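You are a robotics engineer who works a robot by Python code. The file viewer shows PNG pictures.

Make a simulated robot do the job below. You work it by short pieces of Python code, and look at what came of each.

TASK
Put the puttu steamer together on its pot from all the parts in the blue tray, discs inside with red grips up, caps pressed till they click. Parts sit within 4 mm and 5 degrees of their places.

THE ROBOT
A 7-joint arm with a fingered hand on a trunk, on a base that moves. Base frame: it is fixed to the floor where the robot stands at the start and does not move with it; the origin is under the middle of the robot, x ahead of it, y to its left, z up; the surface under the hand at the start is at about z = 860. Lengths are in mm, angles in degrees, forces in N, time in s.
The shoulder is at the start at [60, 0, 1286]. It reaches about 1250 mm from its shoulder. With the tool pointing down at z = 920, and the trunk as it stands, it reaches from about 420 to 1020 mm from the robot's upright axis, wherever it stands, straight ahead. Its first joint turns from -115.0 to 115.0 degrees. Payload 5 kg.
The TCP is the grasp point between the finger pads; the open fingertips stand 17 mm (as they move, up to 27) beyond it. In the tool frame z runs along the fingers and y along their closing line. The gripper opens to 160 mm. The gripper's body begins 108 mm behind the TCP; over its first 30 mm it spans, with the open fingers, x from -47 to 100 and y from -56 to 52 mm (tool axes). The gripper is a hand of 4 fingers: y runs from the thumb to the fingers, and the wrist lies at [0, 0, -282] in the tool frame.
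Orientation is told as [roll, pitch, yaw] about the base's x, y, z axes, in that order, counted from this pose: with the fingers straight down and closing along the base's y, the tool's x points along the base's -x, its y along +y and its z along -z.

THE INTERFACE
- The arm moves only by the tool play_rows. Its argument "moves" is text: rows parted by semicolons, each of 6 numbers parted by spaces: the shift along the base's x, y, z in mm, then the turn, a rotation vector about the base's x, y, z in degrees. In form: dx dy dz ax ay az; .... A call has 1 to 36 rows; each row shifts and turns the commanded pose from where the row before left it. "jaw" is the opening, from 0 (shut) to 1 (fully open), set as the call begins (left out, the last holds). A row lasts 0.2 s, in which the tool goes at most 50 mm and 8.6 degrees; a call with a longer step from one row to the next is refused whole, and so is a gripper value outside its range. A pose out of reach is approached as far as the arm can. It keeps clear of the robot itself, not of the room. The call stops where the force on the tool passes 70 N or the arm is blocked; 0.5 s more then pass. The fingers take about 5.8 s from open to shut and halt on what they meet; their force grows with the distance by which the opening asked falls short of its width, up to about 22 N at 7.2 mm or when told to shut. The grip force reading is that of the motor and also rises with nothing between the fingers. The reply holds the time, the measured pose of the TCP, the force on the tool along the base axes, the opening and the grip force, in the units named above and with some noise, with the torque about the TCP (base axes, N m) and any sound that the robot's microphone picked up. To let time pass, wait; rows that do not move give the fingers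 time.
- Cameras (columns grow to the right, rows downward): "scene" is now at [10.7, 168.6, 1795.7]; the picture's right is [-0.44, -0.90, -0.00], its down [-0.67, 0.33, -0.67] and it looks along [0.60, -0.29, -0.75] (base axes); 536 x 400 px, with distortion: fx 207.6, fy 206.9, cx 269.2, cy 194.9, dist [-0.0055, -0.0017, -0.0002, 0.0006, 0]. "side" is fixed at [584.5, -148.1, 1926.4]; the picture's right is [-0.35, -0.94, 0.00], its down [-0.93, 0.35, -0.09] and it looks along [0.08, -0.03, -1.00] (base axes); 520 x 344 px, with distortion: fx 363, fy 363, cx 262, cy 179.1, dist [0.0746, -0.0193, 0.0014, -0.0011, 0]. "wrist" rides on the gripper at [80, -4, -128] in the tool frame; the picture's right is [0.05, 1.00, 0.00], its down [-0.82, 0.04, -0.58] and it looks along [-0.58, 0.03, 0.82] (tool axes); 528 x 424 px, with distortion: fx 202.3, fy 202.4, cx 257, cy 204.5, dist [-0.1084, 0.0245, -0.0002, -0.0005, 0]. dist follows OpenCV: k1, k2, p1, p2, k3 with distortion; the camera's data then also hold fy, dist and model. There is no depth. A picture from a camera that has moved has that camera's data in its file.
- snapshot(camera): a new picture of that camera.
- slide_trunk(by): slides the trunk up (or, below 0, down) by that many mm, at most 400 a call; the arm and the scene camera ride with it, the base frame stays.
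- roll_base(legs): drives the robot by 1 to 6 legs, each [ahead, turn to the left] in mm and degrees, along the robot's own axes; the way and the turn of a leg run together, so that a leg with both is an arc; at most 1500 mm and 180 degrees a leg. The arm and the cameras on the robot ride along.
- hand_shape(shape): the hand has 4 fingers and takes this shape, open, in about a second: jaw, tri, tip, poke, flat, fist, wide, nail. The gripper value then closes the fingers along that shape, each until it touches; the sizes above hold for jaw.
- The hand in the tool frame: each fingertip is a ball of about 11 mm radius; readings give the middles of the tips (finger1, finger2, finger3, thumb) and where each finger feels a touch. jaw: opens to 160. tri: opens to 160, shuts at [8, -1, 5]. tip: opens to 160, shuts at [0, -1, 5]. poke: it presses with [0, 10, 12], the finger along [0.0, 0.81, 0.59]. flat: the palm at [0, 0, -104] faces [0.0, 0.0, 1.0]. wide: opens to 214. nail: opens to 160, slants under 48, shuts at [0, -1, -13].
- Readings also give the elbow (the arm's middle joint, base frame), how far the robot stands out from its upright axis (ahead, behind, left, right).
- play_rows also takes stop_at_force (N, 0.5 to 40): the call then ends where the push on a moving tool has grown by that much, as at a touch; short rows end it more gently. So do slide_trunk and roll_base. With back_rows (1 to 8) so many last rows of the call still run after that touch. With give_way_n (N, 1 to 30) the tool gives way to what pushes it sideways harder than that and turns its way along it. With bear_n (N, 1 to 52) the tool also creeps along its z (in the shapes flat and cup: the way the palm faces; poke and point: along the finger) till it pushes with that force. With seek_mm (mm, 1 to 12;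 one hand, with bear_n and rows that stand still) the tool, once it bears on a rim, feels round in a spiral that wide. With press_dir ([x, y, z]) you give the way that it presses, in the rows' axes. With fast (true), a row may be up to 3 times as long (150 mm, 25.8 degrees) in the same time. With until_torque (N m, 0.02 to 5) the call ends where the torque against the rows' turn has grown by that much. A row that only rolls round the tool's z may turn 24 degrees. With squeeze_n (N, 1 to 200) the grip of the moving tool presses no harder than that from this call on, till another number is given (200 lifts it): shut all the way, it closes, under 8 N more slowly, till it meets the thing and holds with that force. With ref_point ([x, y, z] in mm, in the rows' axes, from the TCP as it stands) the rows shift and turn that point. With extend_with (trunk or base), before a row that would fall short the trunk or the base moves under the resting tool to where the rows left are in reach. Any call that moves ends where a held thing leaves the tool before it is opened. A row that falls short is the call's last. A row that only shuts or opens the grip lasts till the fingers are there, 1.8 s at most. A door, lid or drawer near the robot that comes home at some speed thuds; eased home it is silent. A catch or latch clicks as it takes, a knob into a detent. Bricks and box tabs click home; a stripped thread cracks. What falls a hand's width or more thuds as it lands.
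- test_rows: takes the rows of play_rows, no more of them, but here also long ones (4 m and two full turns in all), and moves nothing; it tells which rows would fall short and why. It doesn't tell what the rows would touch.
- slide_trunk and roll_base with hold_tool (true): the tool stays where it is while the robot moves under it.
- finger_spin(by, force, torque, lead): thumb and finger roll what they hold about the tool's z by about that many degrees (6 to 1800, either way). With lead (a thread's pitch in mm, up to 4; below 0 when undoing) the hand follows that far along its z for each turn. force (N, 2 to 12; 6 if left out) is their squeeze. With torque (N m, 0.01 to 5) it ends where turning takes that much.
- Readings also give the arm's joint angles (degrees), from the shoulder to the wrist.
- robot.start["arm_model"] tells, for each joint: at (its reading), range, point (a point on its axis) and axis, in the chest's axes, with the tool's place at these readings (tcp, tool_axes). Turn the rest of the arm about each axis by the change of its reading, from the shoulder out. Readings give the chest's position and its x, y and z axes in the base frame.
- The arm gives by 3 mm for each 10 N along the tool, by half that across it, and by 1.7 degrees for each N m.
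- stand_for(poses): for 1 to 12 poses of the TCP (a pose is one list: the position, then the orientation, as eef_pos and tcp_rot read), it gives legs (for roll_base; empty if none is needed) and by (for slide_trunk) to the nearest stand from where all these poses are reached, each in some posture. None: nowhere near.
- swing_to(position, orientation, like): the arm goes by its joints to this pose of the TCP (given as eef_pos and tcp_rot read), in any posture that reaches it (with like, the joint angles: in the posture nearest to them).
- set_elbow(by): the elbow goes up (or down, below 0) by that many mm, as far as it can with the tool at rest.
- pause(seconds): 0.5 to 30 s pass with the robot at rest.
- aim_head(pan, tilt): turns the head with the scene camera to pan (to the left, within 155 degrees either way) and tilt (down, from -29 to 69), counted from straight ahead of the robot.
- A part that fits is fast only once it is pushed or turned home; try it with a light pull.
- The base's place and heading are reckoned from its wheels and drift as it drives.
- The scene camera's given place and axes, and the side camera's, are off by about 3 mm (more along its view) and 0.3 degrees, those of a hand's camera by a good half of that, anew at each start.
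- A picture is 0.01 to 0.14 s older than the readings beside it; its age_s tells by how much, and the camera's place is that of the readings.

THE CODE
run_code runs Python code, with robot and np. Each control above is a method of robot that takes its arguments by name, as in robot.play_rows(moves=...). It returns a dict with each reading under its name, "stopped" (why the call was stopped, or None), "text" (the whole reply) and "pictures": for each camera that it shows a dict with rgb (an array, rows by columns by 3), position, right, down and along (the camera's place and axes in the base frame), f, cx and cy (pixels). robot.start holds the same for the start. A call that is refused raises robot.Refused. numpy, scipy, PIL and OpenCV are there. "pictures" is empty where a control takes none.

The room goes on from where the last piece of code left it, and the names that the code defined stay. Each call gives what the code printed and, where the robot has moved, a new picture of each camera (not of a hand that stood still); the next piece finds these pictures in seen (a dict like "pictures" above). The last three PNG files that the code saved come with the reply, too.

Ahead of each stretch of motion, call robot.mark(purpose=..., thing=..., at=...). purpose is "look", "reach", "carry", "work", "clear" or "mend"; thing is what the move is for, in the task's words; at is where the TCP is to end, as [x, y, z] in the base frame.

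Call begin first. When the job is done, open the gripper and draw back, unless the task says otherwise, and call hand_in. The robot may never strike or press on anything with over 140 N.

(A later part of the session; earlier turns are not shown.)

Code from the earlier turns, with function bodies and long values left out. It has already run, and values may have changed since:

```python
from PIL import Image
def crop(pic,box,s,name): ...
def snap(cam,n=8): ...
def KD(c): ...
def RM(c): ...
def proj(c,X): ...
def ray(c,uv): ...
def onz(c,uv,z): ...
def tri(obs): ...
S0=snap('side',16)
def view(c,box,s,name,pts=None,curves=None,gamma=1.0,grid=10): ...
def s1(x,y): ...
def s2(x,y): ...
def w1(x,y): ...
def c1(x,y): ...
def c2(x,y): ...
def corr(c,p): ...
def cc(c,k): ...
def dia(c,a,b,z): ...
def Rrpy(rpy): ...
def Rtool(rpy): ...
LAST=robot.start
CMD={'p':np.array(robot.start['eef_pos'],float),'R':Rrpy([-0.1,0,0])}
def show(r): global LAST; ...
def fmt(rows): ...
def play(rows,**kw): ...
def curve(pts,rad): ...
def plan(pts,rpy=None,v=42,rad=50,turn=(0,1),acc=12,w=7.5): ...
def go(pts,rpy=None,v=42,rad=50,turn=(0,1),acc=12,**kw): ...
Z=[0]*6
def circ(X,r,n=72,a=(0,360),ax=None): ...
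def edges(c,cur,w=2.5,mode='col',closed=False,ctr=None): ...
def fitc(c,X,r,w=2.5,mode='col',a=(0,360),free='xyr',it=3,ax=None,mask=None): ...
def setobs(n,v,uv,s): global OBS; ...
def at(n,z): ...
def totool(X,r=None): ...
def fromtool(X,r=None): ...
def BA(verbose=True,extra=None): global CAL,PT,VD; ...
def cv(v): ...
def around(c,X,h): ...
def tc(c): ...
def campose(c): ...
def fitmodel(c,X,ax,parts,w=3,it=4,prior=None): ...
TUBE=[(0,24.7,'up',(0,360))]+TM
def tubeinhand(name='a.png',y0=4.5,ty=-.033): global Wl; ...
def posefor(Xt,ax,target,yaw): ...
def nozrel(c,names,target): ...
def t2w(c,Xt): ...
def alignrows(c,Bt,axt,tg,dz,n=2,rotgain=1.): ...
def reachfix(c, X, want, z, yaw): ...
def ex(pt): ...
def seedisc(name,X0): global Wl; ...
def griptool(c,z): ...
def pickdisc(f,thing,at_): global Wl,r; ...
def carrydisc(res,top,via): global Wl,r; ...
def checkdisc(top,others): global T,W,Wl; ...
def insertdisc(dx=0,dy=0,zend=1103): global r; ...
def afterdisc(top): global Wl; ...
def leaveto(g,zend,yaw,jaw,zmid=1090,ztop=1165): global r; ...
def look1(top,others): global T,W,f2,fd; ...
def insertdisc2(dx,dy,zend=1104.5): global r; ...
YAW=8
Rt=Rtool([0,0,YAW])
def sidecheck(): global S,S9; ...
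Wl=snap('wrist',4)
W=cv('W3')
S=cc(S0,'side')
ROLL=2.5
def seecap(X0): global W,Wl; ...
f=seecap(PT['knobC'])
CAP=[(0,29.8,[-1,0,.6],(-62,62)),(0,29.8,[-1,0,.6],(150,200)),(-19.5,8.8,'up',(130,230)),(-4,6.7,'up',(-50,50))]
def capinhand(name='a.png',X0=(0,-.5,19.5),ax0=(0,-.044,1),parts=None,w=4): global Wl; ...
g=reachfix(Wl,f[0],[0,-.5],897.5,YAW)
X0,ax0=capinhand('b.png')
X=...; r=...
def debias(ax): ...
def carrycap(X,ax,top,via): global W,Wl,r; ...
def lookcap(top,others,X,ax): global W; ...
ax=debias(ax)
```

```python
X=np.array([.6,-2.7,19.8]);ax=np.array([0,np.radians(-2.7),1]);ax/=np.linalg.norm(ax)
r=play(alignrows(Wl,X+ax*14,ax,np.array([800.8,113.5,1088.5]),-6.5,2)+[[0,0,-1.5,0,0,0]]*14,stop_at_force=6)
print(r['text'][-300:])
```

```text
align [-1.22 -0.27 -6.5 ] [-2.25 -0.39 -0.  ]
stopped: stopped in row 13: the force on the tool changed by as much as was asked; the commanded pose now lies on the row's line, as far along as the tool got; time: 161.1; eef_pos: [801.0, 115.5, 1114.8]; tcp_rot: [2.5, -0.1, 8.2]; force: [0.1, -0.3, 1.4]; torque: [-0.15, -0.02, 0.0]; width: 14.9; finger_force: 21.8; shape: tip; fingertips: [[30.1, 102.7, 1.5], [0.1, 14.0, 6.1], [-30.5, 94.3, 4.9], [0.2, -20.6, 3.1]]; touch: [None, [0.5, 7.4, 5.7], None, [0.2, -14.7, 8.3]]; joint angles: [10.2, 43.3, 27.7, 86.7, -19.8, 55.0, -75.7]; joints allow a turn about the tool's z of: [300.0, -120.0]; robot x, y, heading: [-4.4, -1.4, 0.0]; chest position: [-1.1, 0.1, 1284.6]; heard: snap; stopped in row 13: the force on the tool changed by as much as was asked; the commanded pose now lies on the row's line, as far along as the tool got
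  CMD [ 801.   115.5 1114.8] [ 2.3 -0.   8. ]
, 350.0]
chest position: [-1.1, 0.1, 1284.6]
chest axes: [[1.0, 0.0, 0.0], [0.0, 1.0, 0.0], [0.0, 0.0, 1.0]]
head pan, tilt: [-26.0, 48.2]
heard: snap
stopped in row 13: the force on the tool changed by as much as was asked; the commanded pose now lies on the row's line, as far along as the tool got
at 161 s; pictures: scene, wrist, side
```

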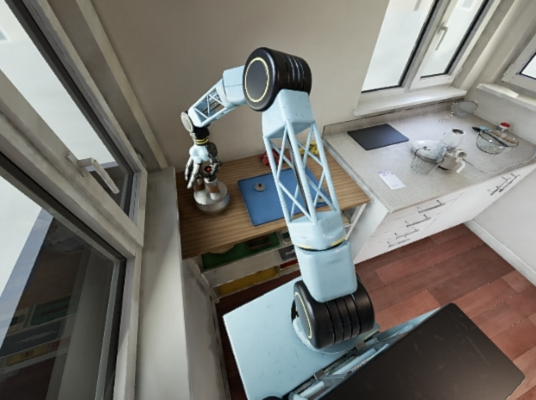

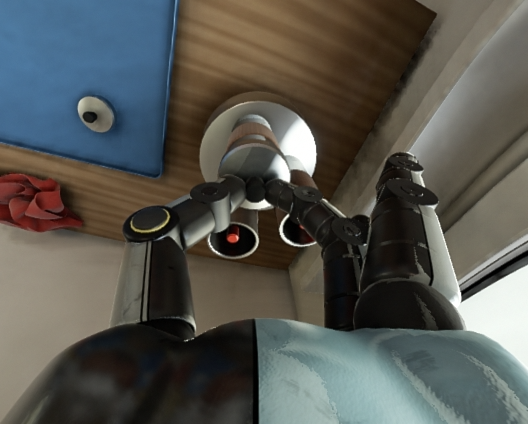

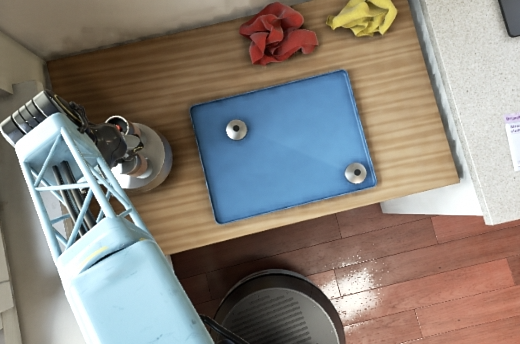

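```python
robot.mark(purpose='work',thing='first cap: press home and check with a light pull',at=[801,115,1112])
Wp0=snap('wrist',6)
r=play([[0,0,-1.5,0,0,0]]*4+[Z,Z]);print(r.get('heard'))
Wp1=snap('wrist',6)
def sleeve_tool(c):
    T=tc(c);out=[]
    for dz,rr,mode,a in TUBE[1:3]:
        out.append(fitc(T,X+ax*(5+dz),rr,mode=mode,a=a,free='yz',w=3,ax=ax)[0])
    return out
print(sleeve_tool(Wp0),sleeve_tool(Wp1))
im=np.hstack([view(c,(205,95,310,225),7,None,gamma=.7) for c in (Wp0,Wp1)]);Image.fromarray(im).save('a.png')
```

```text
stopped: None; time: 162.4; eef_pos: [800.9, 115.8, 1114.7]; tcp_rot: [2.4, -0.2, 7.9]; force: [-1.1, -1.3, 13.5]; mean force: [-1.51, -1.12, 13.27]; torque: [-0.25, 0.0, -0.05]; width: 15.0; finger_force: 21.7; shape: tip; fingertips: [[30.1, 102.7, 1.5], [0.1, 14.0, 6.1], [-30.5, 94.3, 4.9], [0.2, -20.6, 3.1]]; touch: [None, [0.3, 7.2, 9.3], None, [0.1, -17.1, 8.9]]; joint angles: [10.0, 43.4, 27.6, 86.7, -20.0, 54.8, -75.5]; joints allow a turn about the tool's z of: [300.0, -120.0]; robot x, y, heading: [-4.4, -1.4, 0.0]; chest position: [-0.8, -0.4, 1286.1]
  CMD [ 801.   115.5 1108.8] [ 2.3 -0.   8. ]
None
[array([ 0.6 , -4.45, 59.27]), array([  0.6 ,  -6.38, 105.05])] [array([ 0.6 , -4.38, 59.69]), array([  0.6 ,  -6.4 , 105.86])]
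at 162 s; pictures: scene, wrist, side, a.png
```

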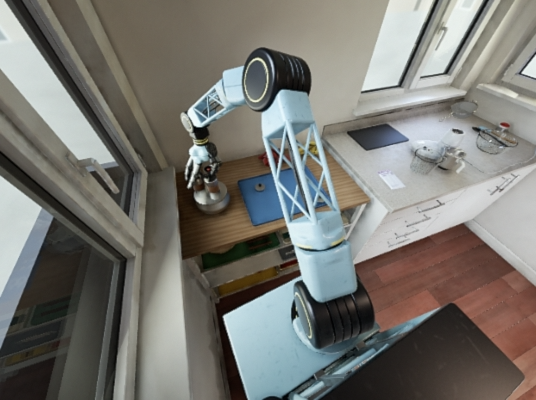

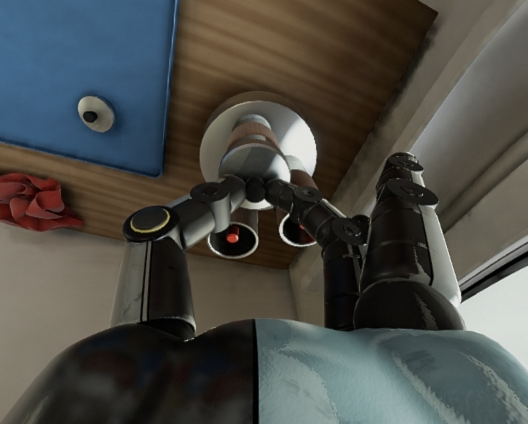

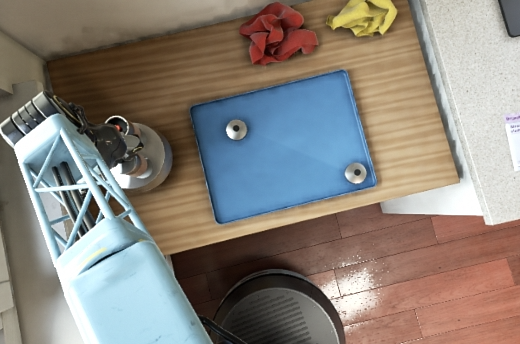

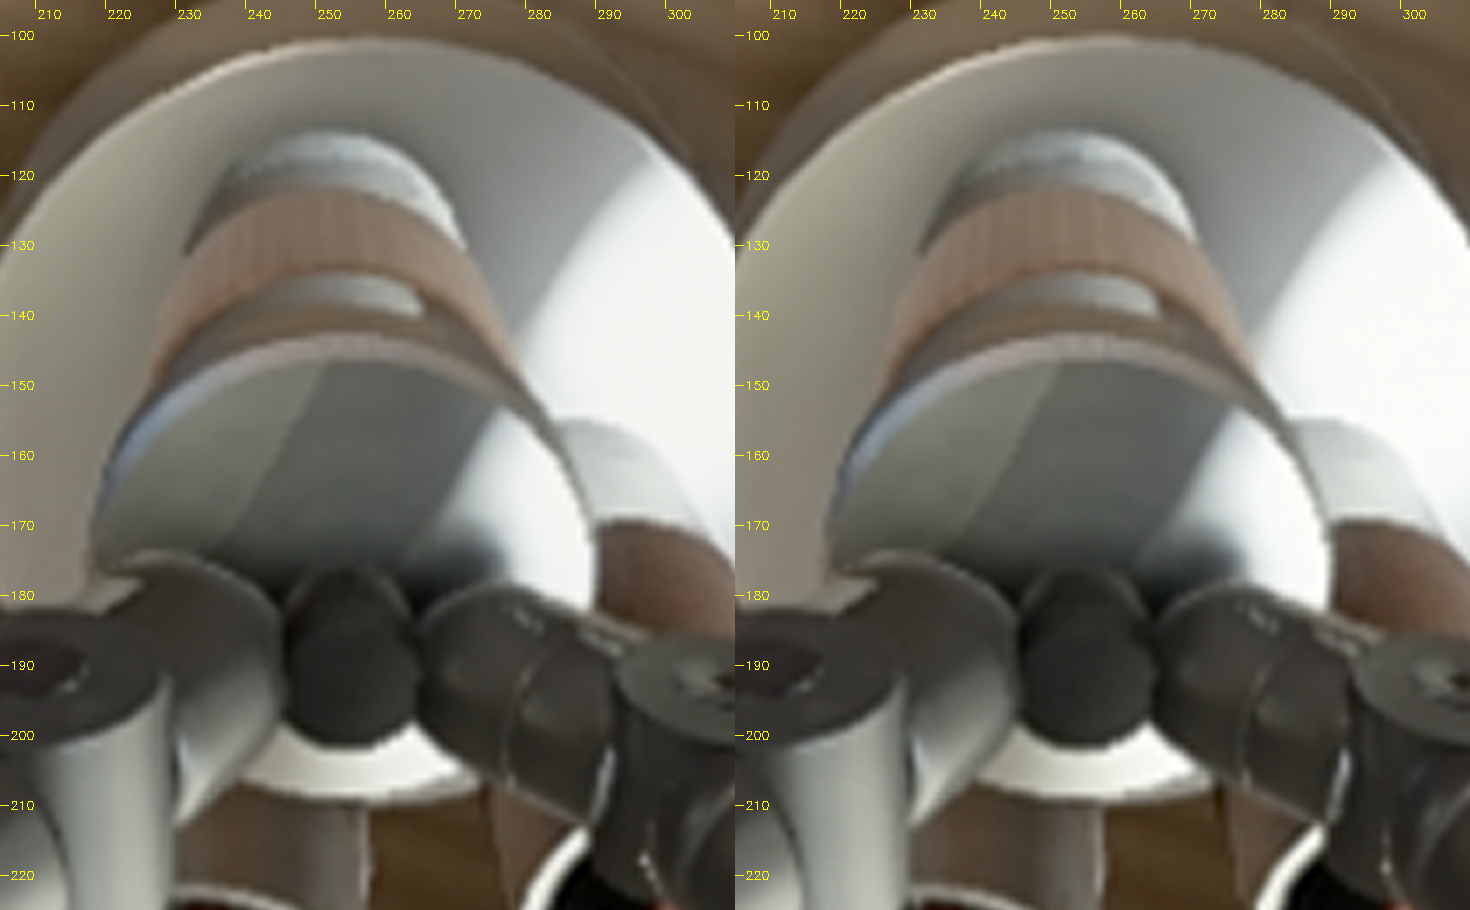

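```python
r=play([[0,0,3.5,0,0,0]]*3+[Z,Z,Z]);print(r.get('heard'))
Wp2=snap('wrist',6);print(sleeve_tool(Wp2))
im=np.hstack([view(c,(205,95,310,225),7,None,gamma=.7) for c in (Wp0,Wp2)]);Image.fromarray(im).save('a.png')
```

```text
stopped: None; time: 163.7; eef_pos: [801.7, 115.0, 1118.2]; tcp_rot: [2.5, 0.0, 8.1]; force: [-1.0, -1.0, -1.5]; mean force: [-0.13, -0.63, -1.98]; torque: [-0.11, 0.02, 0.02]; width: 14.6; finger_force: 22.2; shape: tip; fingertips: [[30.1, 102.7, 1.5], [0.1, 14.0, 6.1], [-30.5, 94.3, 4.9], [0.2, -20.6, 3.1]]; touch: [None, [-0.1, 7.0, 6.3], None, [0.4, -15.0, 7.4]]; joint angles: [10.3, 43.1, 27.8, 86.6, -19.7, 55.2, -75.8]; joints allow a turn about the tool's z of: [300.0, -120.0]; robot x, y, heading: [-4.4, -1.4, 0.0]; chest position: [-0.2, 0.6, 1286.5]
  CMD [ 801.   115.5 1119.3] [ 2.3 -0.   8. ]
None
[array([ 0.6 , -4.44, 59.91]), array([  0.6 ,  -6.48, 106.68])]
at 164 s; pictures: scene, wrist, side, a.png
```

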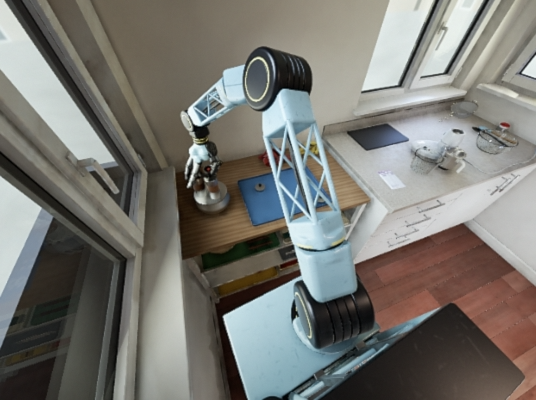

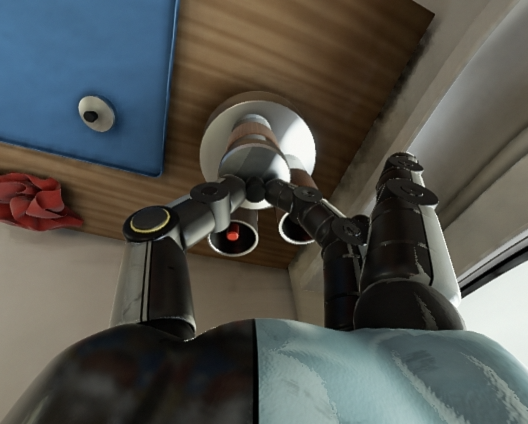

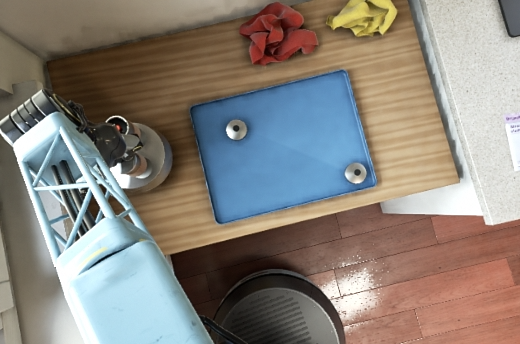

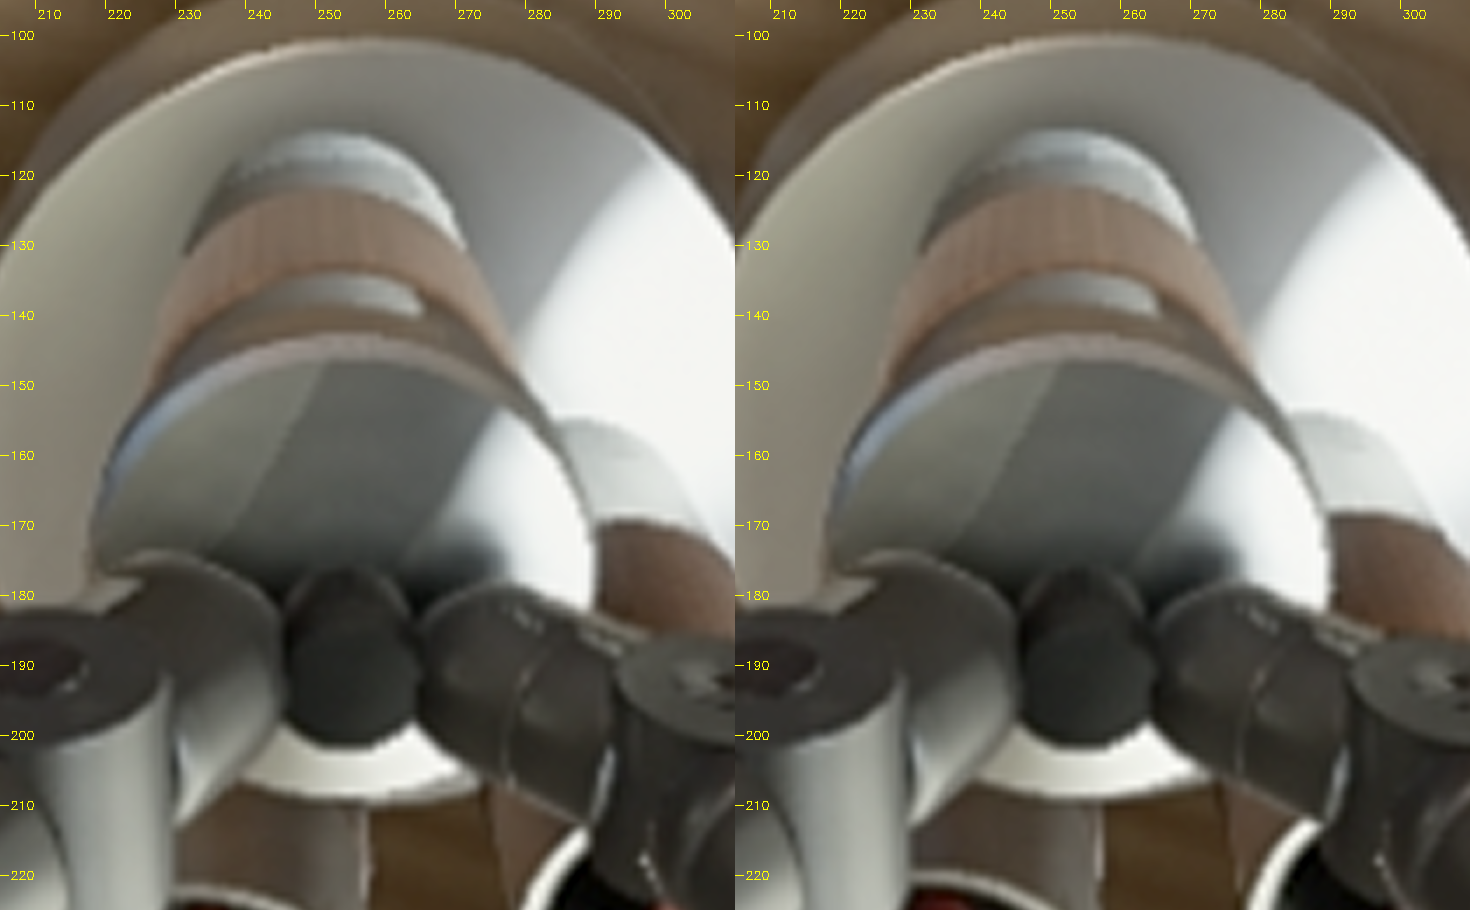

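```python
r=play([[0,0,-3,0,0,0]]*2+[Z,Z])
if r['mean force'][2]>-.8:
    robot.mark(purpose='clear',thing='first cap',at=[801,115,1160])
    r=play([[0,0,2,0,0,0],[0,0,1,0,0,0],Z],jaw=0.2)
    print(r['width'],r.get('touch'))
```

```text
stopped: None; time: 164.6; eef_pos: [801.7, 117.0, 1114.3]; tcp_rot: [2.4, -0.1, 8.1]; force: [1.0, 0.1, 4.4]; mean force: [-0.78, -0.75, 3.74]; torque: [-0.2, 0.0, 0.02]; width: 15.0; finger_force: 21.9; shape: tip; fingertips: [[30.1, 102.7, 1.5], [0.1, 14.0, 6.1], [-30.5, 94.3, 4.9], [0.2, -20.6, 3.1]]; touch: [None, [-0.3, 8.4, 6.6], None, [-0.6, -15.9, 8.8]]; joint angles: [10.1, 43.3, 27.7, 86.7, -19.9, 54.9, -75.6]; joints allow a turn about the tool's z of: [300.0, -120.0]; robot x, y, heading: [-4.4, -1.4, 0.0]; chest position: [-0.5, 0.5, 1286.7]
  CMD [ 801.   115.5 1113.3] [ 2.3 -0.   8. ]
stopped: None; time: 165.7; eef_pos: [802.4, 116.8, 1116.0]; tcp_rot: [2.8, -0.1, 8.1]; force: [-0.8, 0.5, -0.2]; torque: [-0.02, -0.02, -0.05]; width: 34.5; finger_force: 0.0; shape: tip; fingertips: [[29.7, 107.8, -1.9], [0.1, 25.4, 6.0], [-30.2, 109.1, -2.3], [-0.2, -30.4, 3.3]]; joint angles: [10.3, 43.3, 27.9, 86.7, -19.6, 54.9, -75.8]; joints allow a turn about the tool's z of: [300.0, -120.0]; robot x, y, heading: [-4.4, -1.4, 0.0]; chest position: [-0.2, 0.6, 1286.6]
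  CMD [ 801.   115.5 1116.3] [ 2.3 -0.   8. ]
34.5 None
at 166 s; pictures: scene, wrist, side
```

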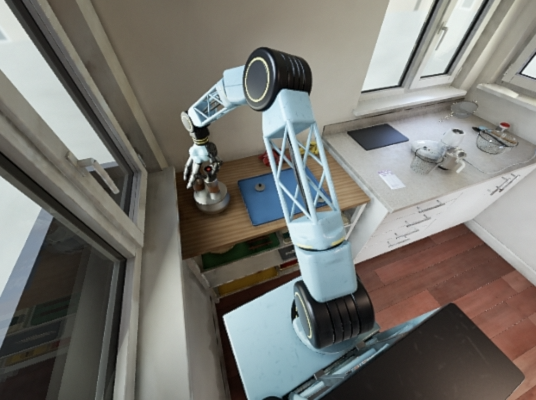

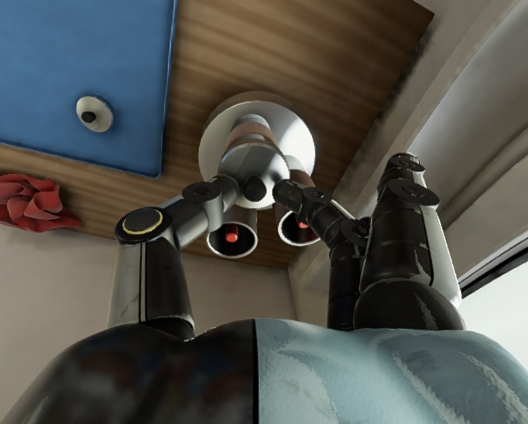

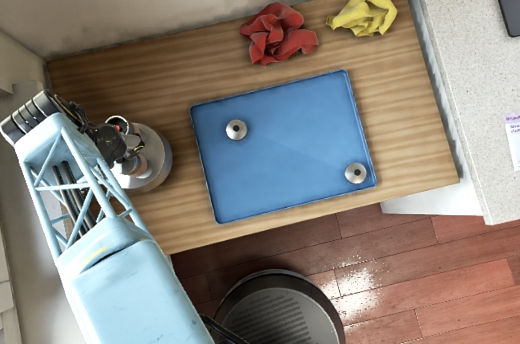

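```python
YAW=-35;Rt=Rtool([0,0,YAW])
robot.mark(purpose='reach',thing='knob of the second cap',at=[832,-157,898])
leaveto(PT['knobB']+1.5*Rt[:,1],928,[ROLL,0,YAW],.22,zmid=1140,ztop=1178)
f=seecap(PT['knobB'])
S9=snap('side',6);S=cc(S9,'side')
for n in ('top1','top2'): print(fitc(S,PT[n],24.4,w=2,mode='up'),PT[n].round(1))
print(fitc(S,at('top3',1114),8.8,w=2,mode='up'))
view(S,around(S,at('pot',1050),50),9,'b.png',curves=[circ(at('top3',1094.5),30),circ(at('top3',1114),8.8,24)])
```

```text
stopped: None; time: 169.3; eef_pos: [833.1, -155.9, 927.0]; tcp_rot: [2.7, 0.2, -35.1]; force: [-0.7, 1.0, 0.2]; torque: [0.02, 0.01, -0.01]; width: 35.5; finger_force: 0.1; shape: tip; fingertips: [[30.2, 122.7, -12.9], [0.0, 28.7, 6.7], [-29.8, 124.0, -15.0], [-0.2, -30.4, 3.3]]; joint angles: [20.7, 57.9, 13.6, 80.8, -13.4, 41.9, -58.4]; joints allow a turn about the tool's z of: [280.0, -140.0]; robot x, y, heading: [-4.4, -1.4, 0.0]; chest position: [-0.3, 0.5, 1286.6]
  CMD [ 832.7 -155.9  928. ] [  2.5   0.  -35. ]
cap (array([ 831.46, -157.51,  877.5 ]), 29.99, 0.11, 110) [ 831.8 -157.1  898.3] (array([ 832.5, -155.4,  926.8]), array([  2.62,   0.09, -35.01]))
knob (array([ 830.92, -157.28,  898.  ]), 8.8, 0.09, 63)
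(array([ 881.98,  104.35, 1088.53]), 24.55, 0.23, 120) [ 882.   104.3 1088.5]
(array([ 850.56,  177.57, 1088.62]), 24.47, 0.22, 120) [ 850.5  177.6 1088.6]
(array([ 801.43,  111.62, 1114.  ]), 9.1, 0.45, 120)
at 169 s; pictures: scene, wrist, side, a.png, b.png
```

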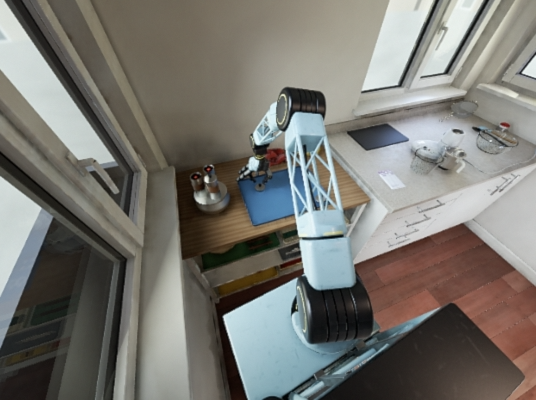

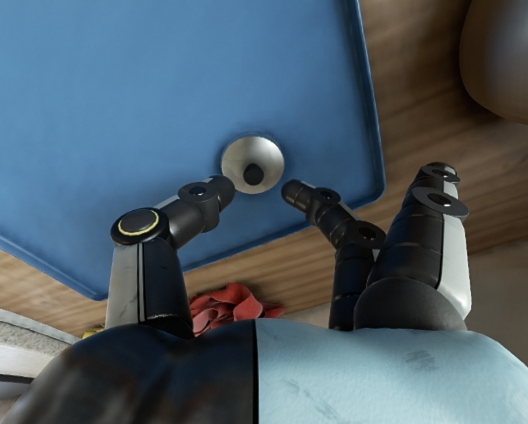

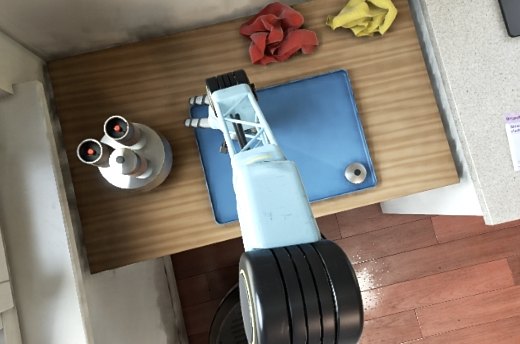

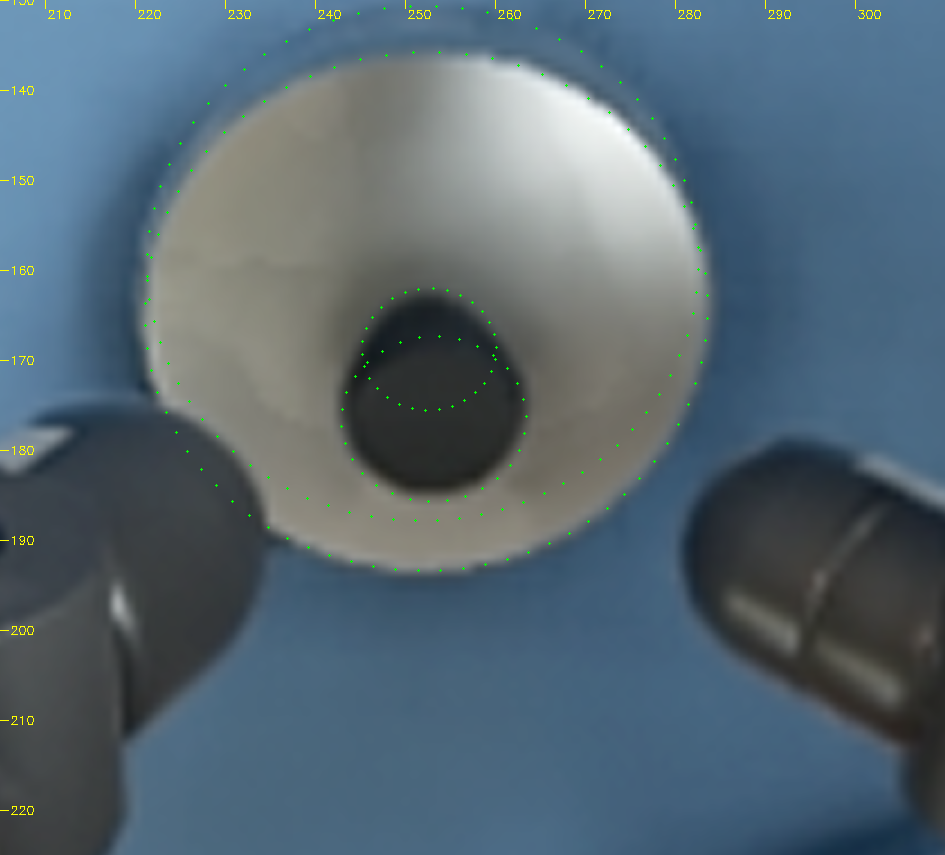

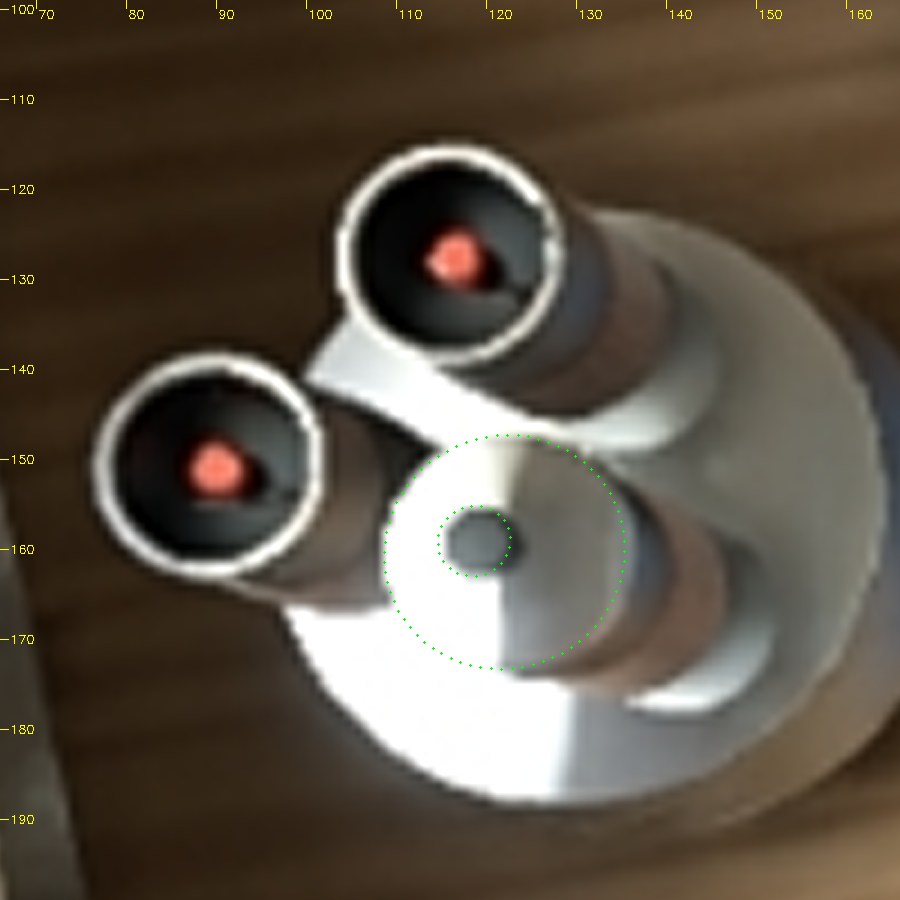

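```python
def pickcap(f,thing,at_):
    global r,X,ax
    g=reachfix(Wl,f[0],[-.3,-1.7],898.3,YAW);print(g)
    r=go([g+[0,0,20],g],v=12,acc=5,rad=8)
    X0,ax0=capinhand('b.png'); print('true tilt',np.degrees(np.array([0,0,-1.])@Rtool(LAST['tcp_rot']))[:2])
    if abs(X0[0])<2.5 and abs(X0[1]+2.3)<2.5:
        r=play([Z],jaw=0,squeeze_n=200)
        robot.mark(purpose='carry',thing=thing,at=at_)
        r=go([CMD['p']+[0,0,45]],v=20,acc=6)
        X,ax=capinhand('c.png'); ax=debias(ax)
        return r['width']>12 and r['finger_force']>15 and abs(ax[0])<.07 and abs(ax[1]+.05)<.07
if pickcap(f,'second cap onto the left tube',[851,178,1114]):
    ax=(ax+np.array([0,-.047,1]))/2; ax/=np.linalg.norm(ax)
    carrycap(X,ax,'top2',lambda p:([[CMD['p'][0],CMD['p'][1],1180],[p[0],p[1],1175]],[110,35]))
    lookcap('top2',['top1'],X,ax)
```

```text
[ 832.37566581 -156.45611144  898.3       ]
stopped: None; time: 170.7; eef_pos: [833.4, -155.7, 897.9]; tcp_rot: [2.7, 0.1, -35.1]; force: [0.0, 0.1, -0.3]; torque: [0.02, 0.02, 0.0]; width: 35.5; finger_force: 0.1; shape: tip; fingertips: [[30.2, 122.7, -12.9], [0.0, 28.7, 6.7], [-29.8, 124.0, -15.0], [-0.2, -30.4, 3.3]]; joint angles: [20.4, 60.3, 13.1, 80.1, -13.8, 40.2, -58.3]; joints allow a turn about the tool's z of: [280.0, -140.0]; robot x, y, heading: [-4.4, -1.4, 0.0]; chest position: [-0.2, 0.5, 1286.6]
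  CMD [ 832.4 -156.5  898.3] [  2.5   0.  -35. ]
fit [ 1.37 -3.07 18.82] tilt [ 0.62 -2.93] res 0.13 [41, 16, 33, 33]
true tilt [-0.09999995 -2.6989967 ]
stopped: None; time: 172.9; eef_pos: [833.6, -155.6, 899.3]; tcp_rot: [2.7, 0.1, -35.1]; force: [1.0, 0.0, 5.1]; mean force: [0.47, 0.84, 2.65]; torque: [-0.07, 0.11, -0.02]; width: 15.1; finger_force: 22.0; shape: tip; fingertips: [[30.6, 109.4, -1.6], [-0.7, 8.7, 6.1], [-30.4, 109.3, -3.7], [-0.6, -25.3, 2.6]]; touch: [None, [2.0, 3.7, 9.2], None, [2.6, -21.3, 8.6]]; joint angles: [20.4, 60.2, 13.1, 80.0, -13.8, 40.2, -58.3]; joints allow a turn about the tool's z of: [280.0, -140.0]; robot x, y, heading: [-4.4, -1.4, 0.0]; chest position: [-0.4, 0.6, 1286.6]
  CMD [ 832.4 -156.5  898.3] [  2.5   0.  -35. ]
stopped: None; time: 174.2; eef_pos: [833.2, -155.0, 942.4]; tcp_rot: [2.8, 0.0, -34.9]; force: [-0.3, -0.4, -1.1]; torque: [0.0, 0.03, 0.02]; width: 14.5; finger_force: 9.7; shape: tip; fingertips: [[29.3, 93.9, 4.8], [-0.7, 8.7, 6.1], [-29.7, 94.3, 5.0], [0.0, -27.1, 4.5]]; touch: [None, [2.1, 3.2, 6.0], None, [2.0, -17.6, 3.7]]; joint angles: [20.9, 56.6, 13.8, 81.2, -13.3, 42.6, -58.5]; joints allow a turn about the tool's z of: [280.0, -140.0]; robot x, y, heading: [-4.4, -1.4, 0.0]; chest position: [-0.3, 0.6, 1286.5]
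  CMD [ 832.4 -156.5  943.3] [  2.5   0.  -35. ]
fit [ 2.11 -7.58 20.05] tilt [ 0.56 -2.26] res 0.15 [41, 16, 33, 33]
at 174 s; pictures: scene, wrist, side, b.png, c.png
```

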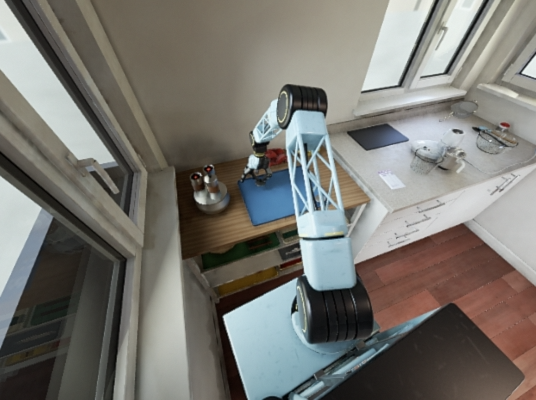

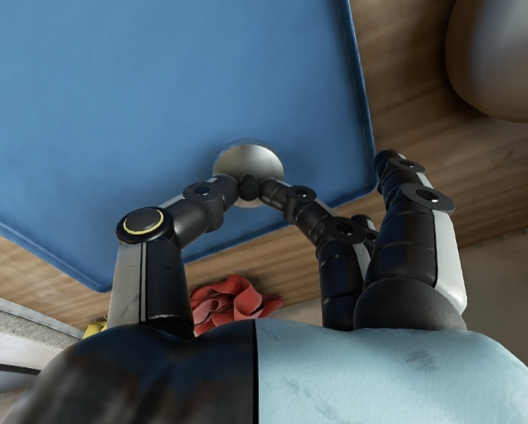

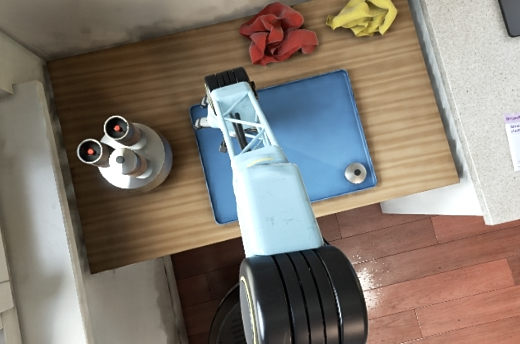

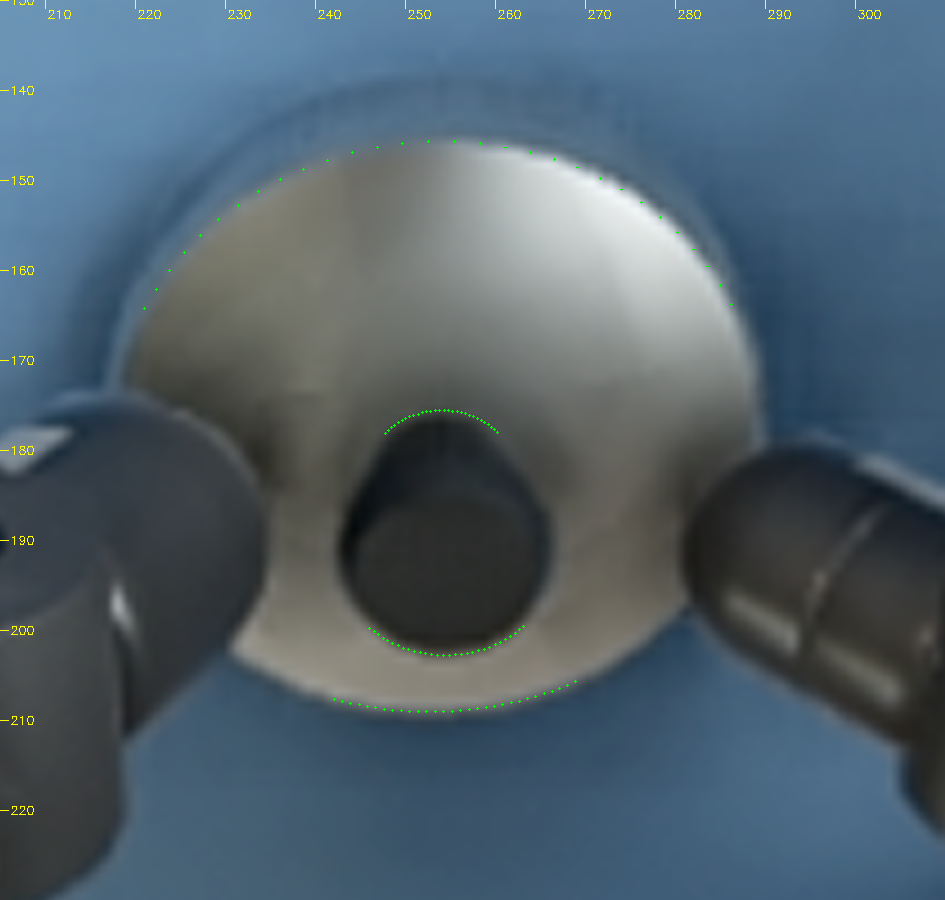

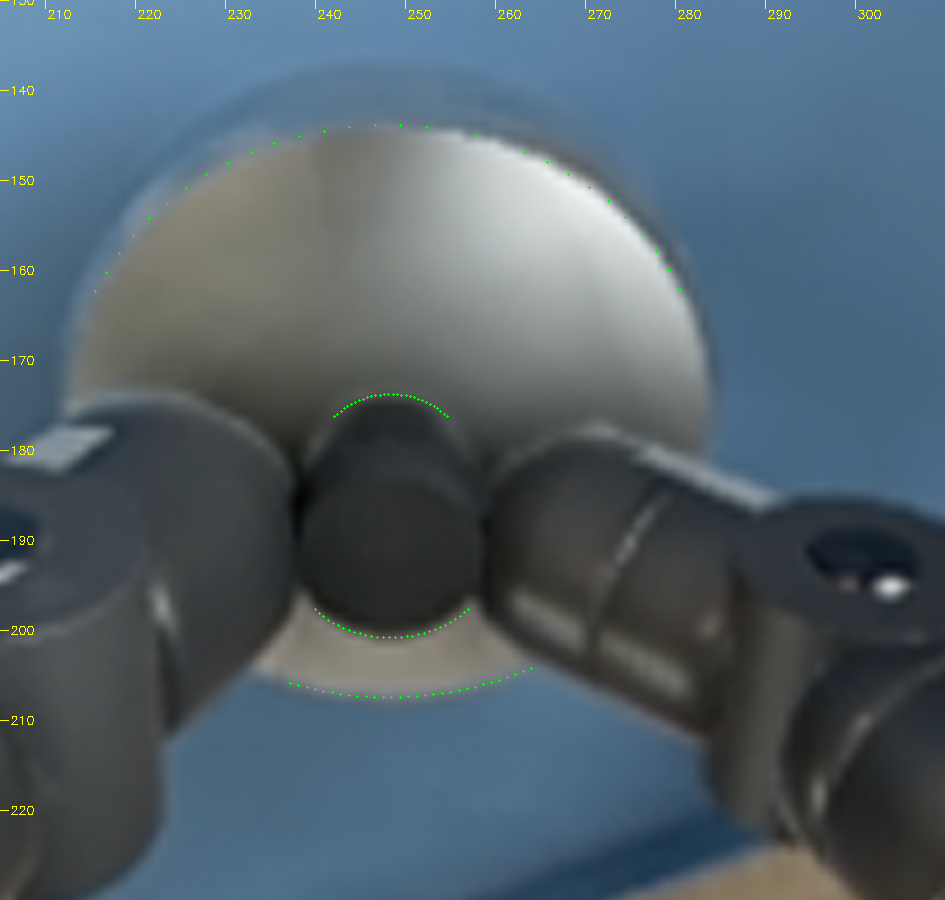

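```python
Wc=Wl
carrycap(X,ax,'top2',lambda p:([[CMD['p'][0],CMD['p'][1],1180],[p[0],p[1],1175]],[110,35]))
lookcap('top2',['top1'],X,ax)
```

```text
[ 856.17992761  181.89176234 1132.94160785] [  2.26473606   0.2364257  -34.99532677]
stopped: None; time: 178.8; eef_pos: [856.3, 184.1, 1132.1]; tcp_rot: [2.7, 0.0, -34.9]; force: [0.4, -0.7, -0.5]; torque: [0.02, -0.01, 0.02]; width: 14.1; finger_force: 10.0; shape: tip; fingertips: [[29.3, 93.9, 4.8], [-0.7, 8.7, 6.1], [-29.7, 94.3, 5.0], [0.0, -27.1, 4.5]]; touch: [None, [2.4, 2.5, 7.4], None, [2.5, -19.4, 5.6]]; joint angles: [-2.8, 46.4, 16.3, 74.4, -11.7, 58.8, -35.0]; joints allow a turn about the tool's z of: [240.0, -160.0]; robot x, y, heading: [-4.4, -1.4, 0.0]; chest position: [-0.3, 0.6, 1286.6]
  CMD [ 856.2  181.9 1132.9] [  2.3   0.2 -35. ]
fit [ 1.87 -7.69 20.87] tilt [ 0.55 -2.13] res 0.15 [26, 16, 33, 17]
top1 (array([ 879.46,  102.58, 1088.53]), 26.04, 0.14, 60) -> target [ 847.94  175.87 1088.62]
sleeve (array([ 848.9 ,  176.7 , 1055.17]), 27.5, 0.1, 35)
sleeve (array([ 848.79,  176.6 , 1009.39]), 28.5, 0.1, 26)
cap foot [ 850.33  179.17 1098.86] axis [0.47 0.21]
at 179 s; pictures: scene, wrist, side, b.png, a.png
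```

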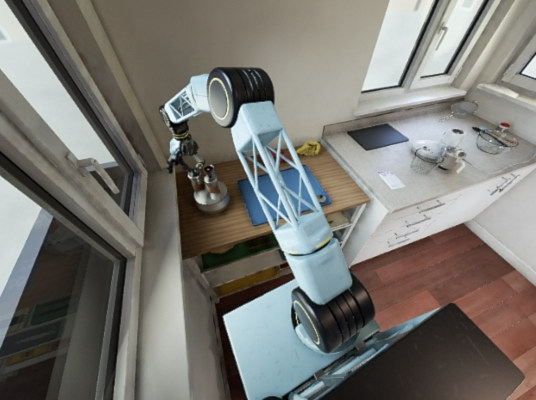

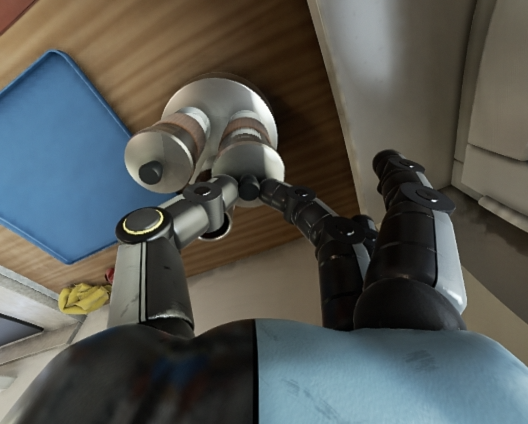

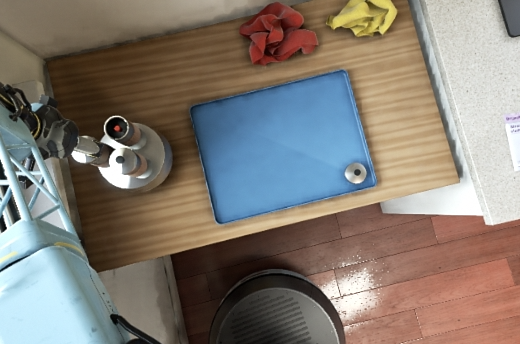

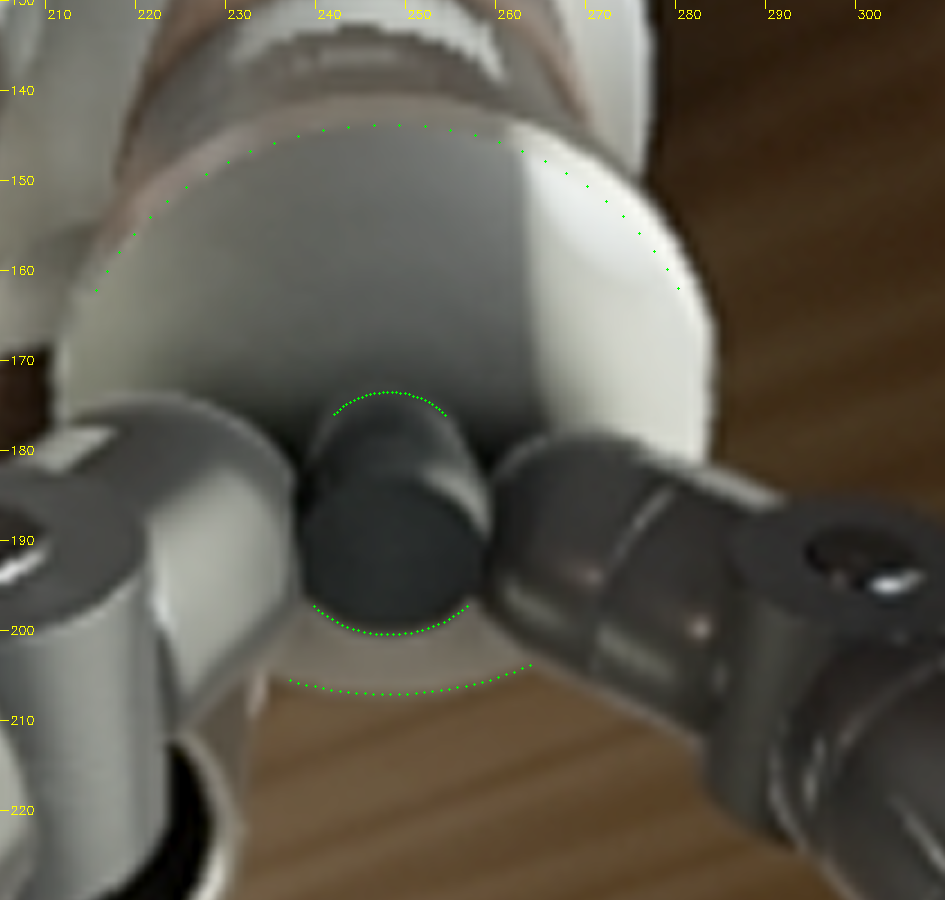

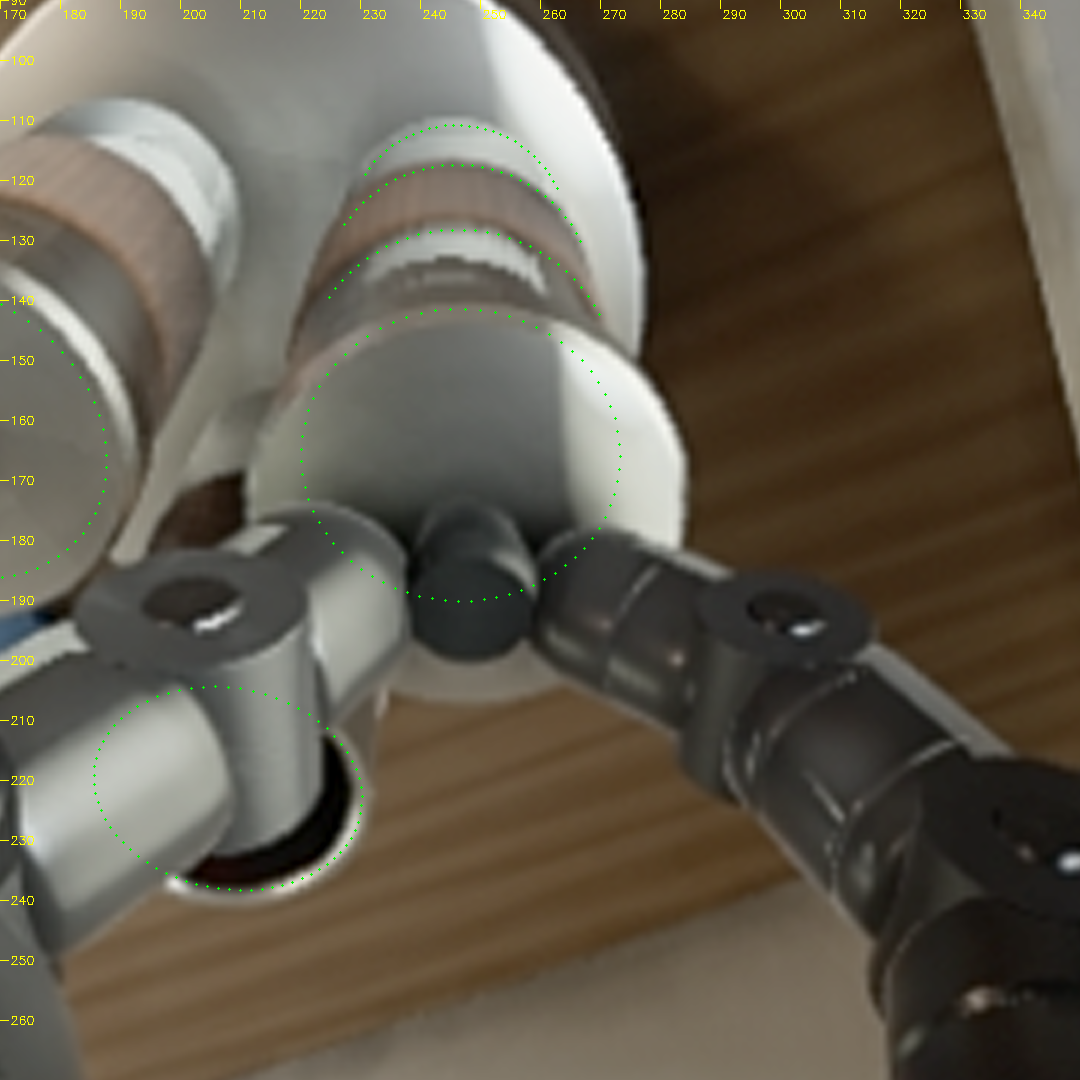

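```python
r=play(alignrows(Wl,X+ax*14,ax,np.array([848.9,176.7,1088.5]),-6.5,2))
robot.mark(purpose='work',thing='second cap: press till it clicks, check with a light pull',at=[855,180,1113])
r=play([[0,0,-1.5,0,0,0]]*14,stop_at_force=8)
Wp0=snap('wrist',6);print(sleeve_tool(Wp0))
```

```text
align [-1.15 -2.34 -6.5 ] [-0.21  0.47  0.  ]
stopped: None; time: 179.5; eef_pos: [855.6, 179.9, 1126.2]; tcp_rot: [2.1, 0.5, -35.1]; force: [-0.1, 0.2, 0.5]; torque: [-0.03, 0.03, -0.01]; width: 14.1; finger_force: 9.8; shape: tip; fingertips: [[29.3, 93.9, 4.8], [-0.7, 8.7, 6.1], [-29.7, 94.3, 5.0], [0.0, -27.1, 4.5]]; touch: [None, [1.6, 2.4, 6.9], None, [1.9, -19.4, 5.6]]; joint angles: [-2.7, 47.0, 16.2, 74.1, -11.7, 59.2, -35.2]; joints allow a turn about the tool's z of: [240.0, -160.0]; robot x, y, heading: [-4.4, -1.4, 0.0]; chest position: [-0.2, 0.8, 1286.5]
  CMD [ 855.   179.5 1126.4] [  1.8   0.5 -35. ]
stopped: stopped in row 12: the force on the tool changed by as much as was asked; the commanded pose now lies on the row's line, as far along as the tool got; time: 182.4; eef_pos: [854.9, 181.5, 1115.4]; tcp_rot: [2.2, 0.3, -35.1]; force: [-0.3, -0.1, 0.3]; torque: [0.04, -0.02, -0.01]; width: 14.8; finger_force: 21.6; shape: tip; fingertips: [[29.3, 93.9, 4.8], [-0.7, 8.7, 6.1], [-29.7, 94.3, 5.0], [-0.1, -26.4, 3.9]]; touch: [None, [2.3, 3.1, 7.9], None, [2.1, -18.8, 5.4]]; joint angles: [-2.0, 47.7, 17.6, 74.6, -13.1, 58.3, -34.2]; joints allow a turn about the tool's z of: [240.0, -160.0]; robot x, y, heading: [-4.4, -1.4, 0.0]; chest position: [-0.3, 0.7, 1286.5]; heard: snap; stopped in row 12: the force on the tool changed by as much as was asked; the commanded pose now lies on the row's line, as far along as the tool got
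  CMD [ 854.9  181.5 1115.4] [  1.8   0.5 -35. ]
[array([ 1.95, -9.53, 59.67]), array([  1.76, -11.4 , 104.  ])]
at 182 s; pictures: scene, wrist, side
```

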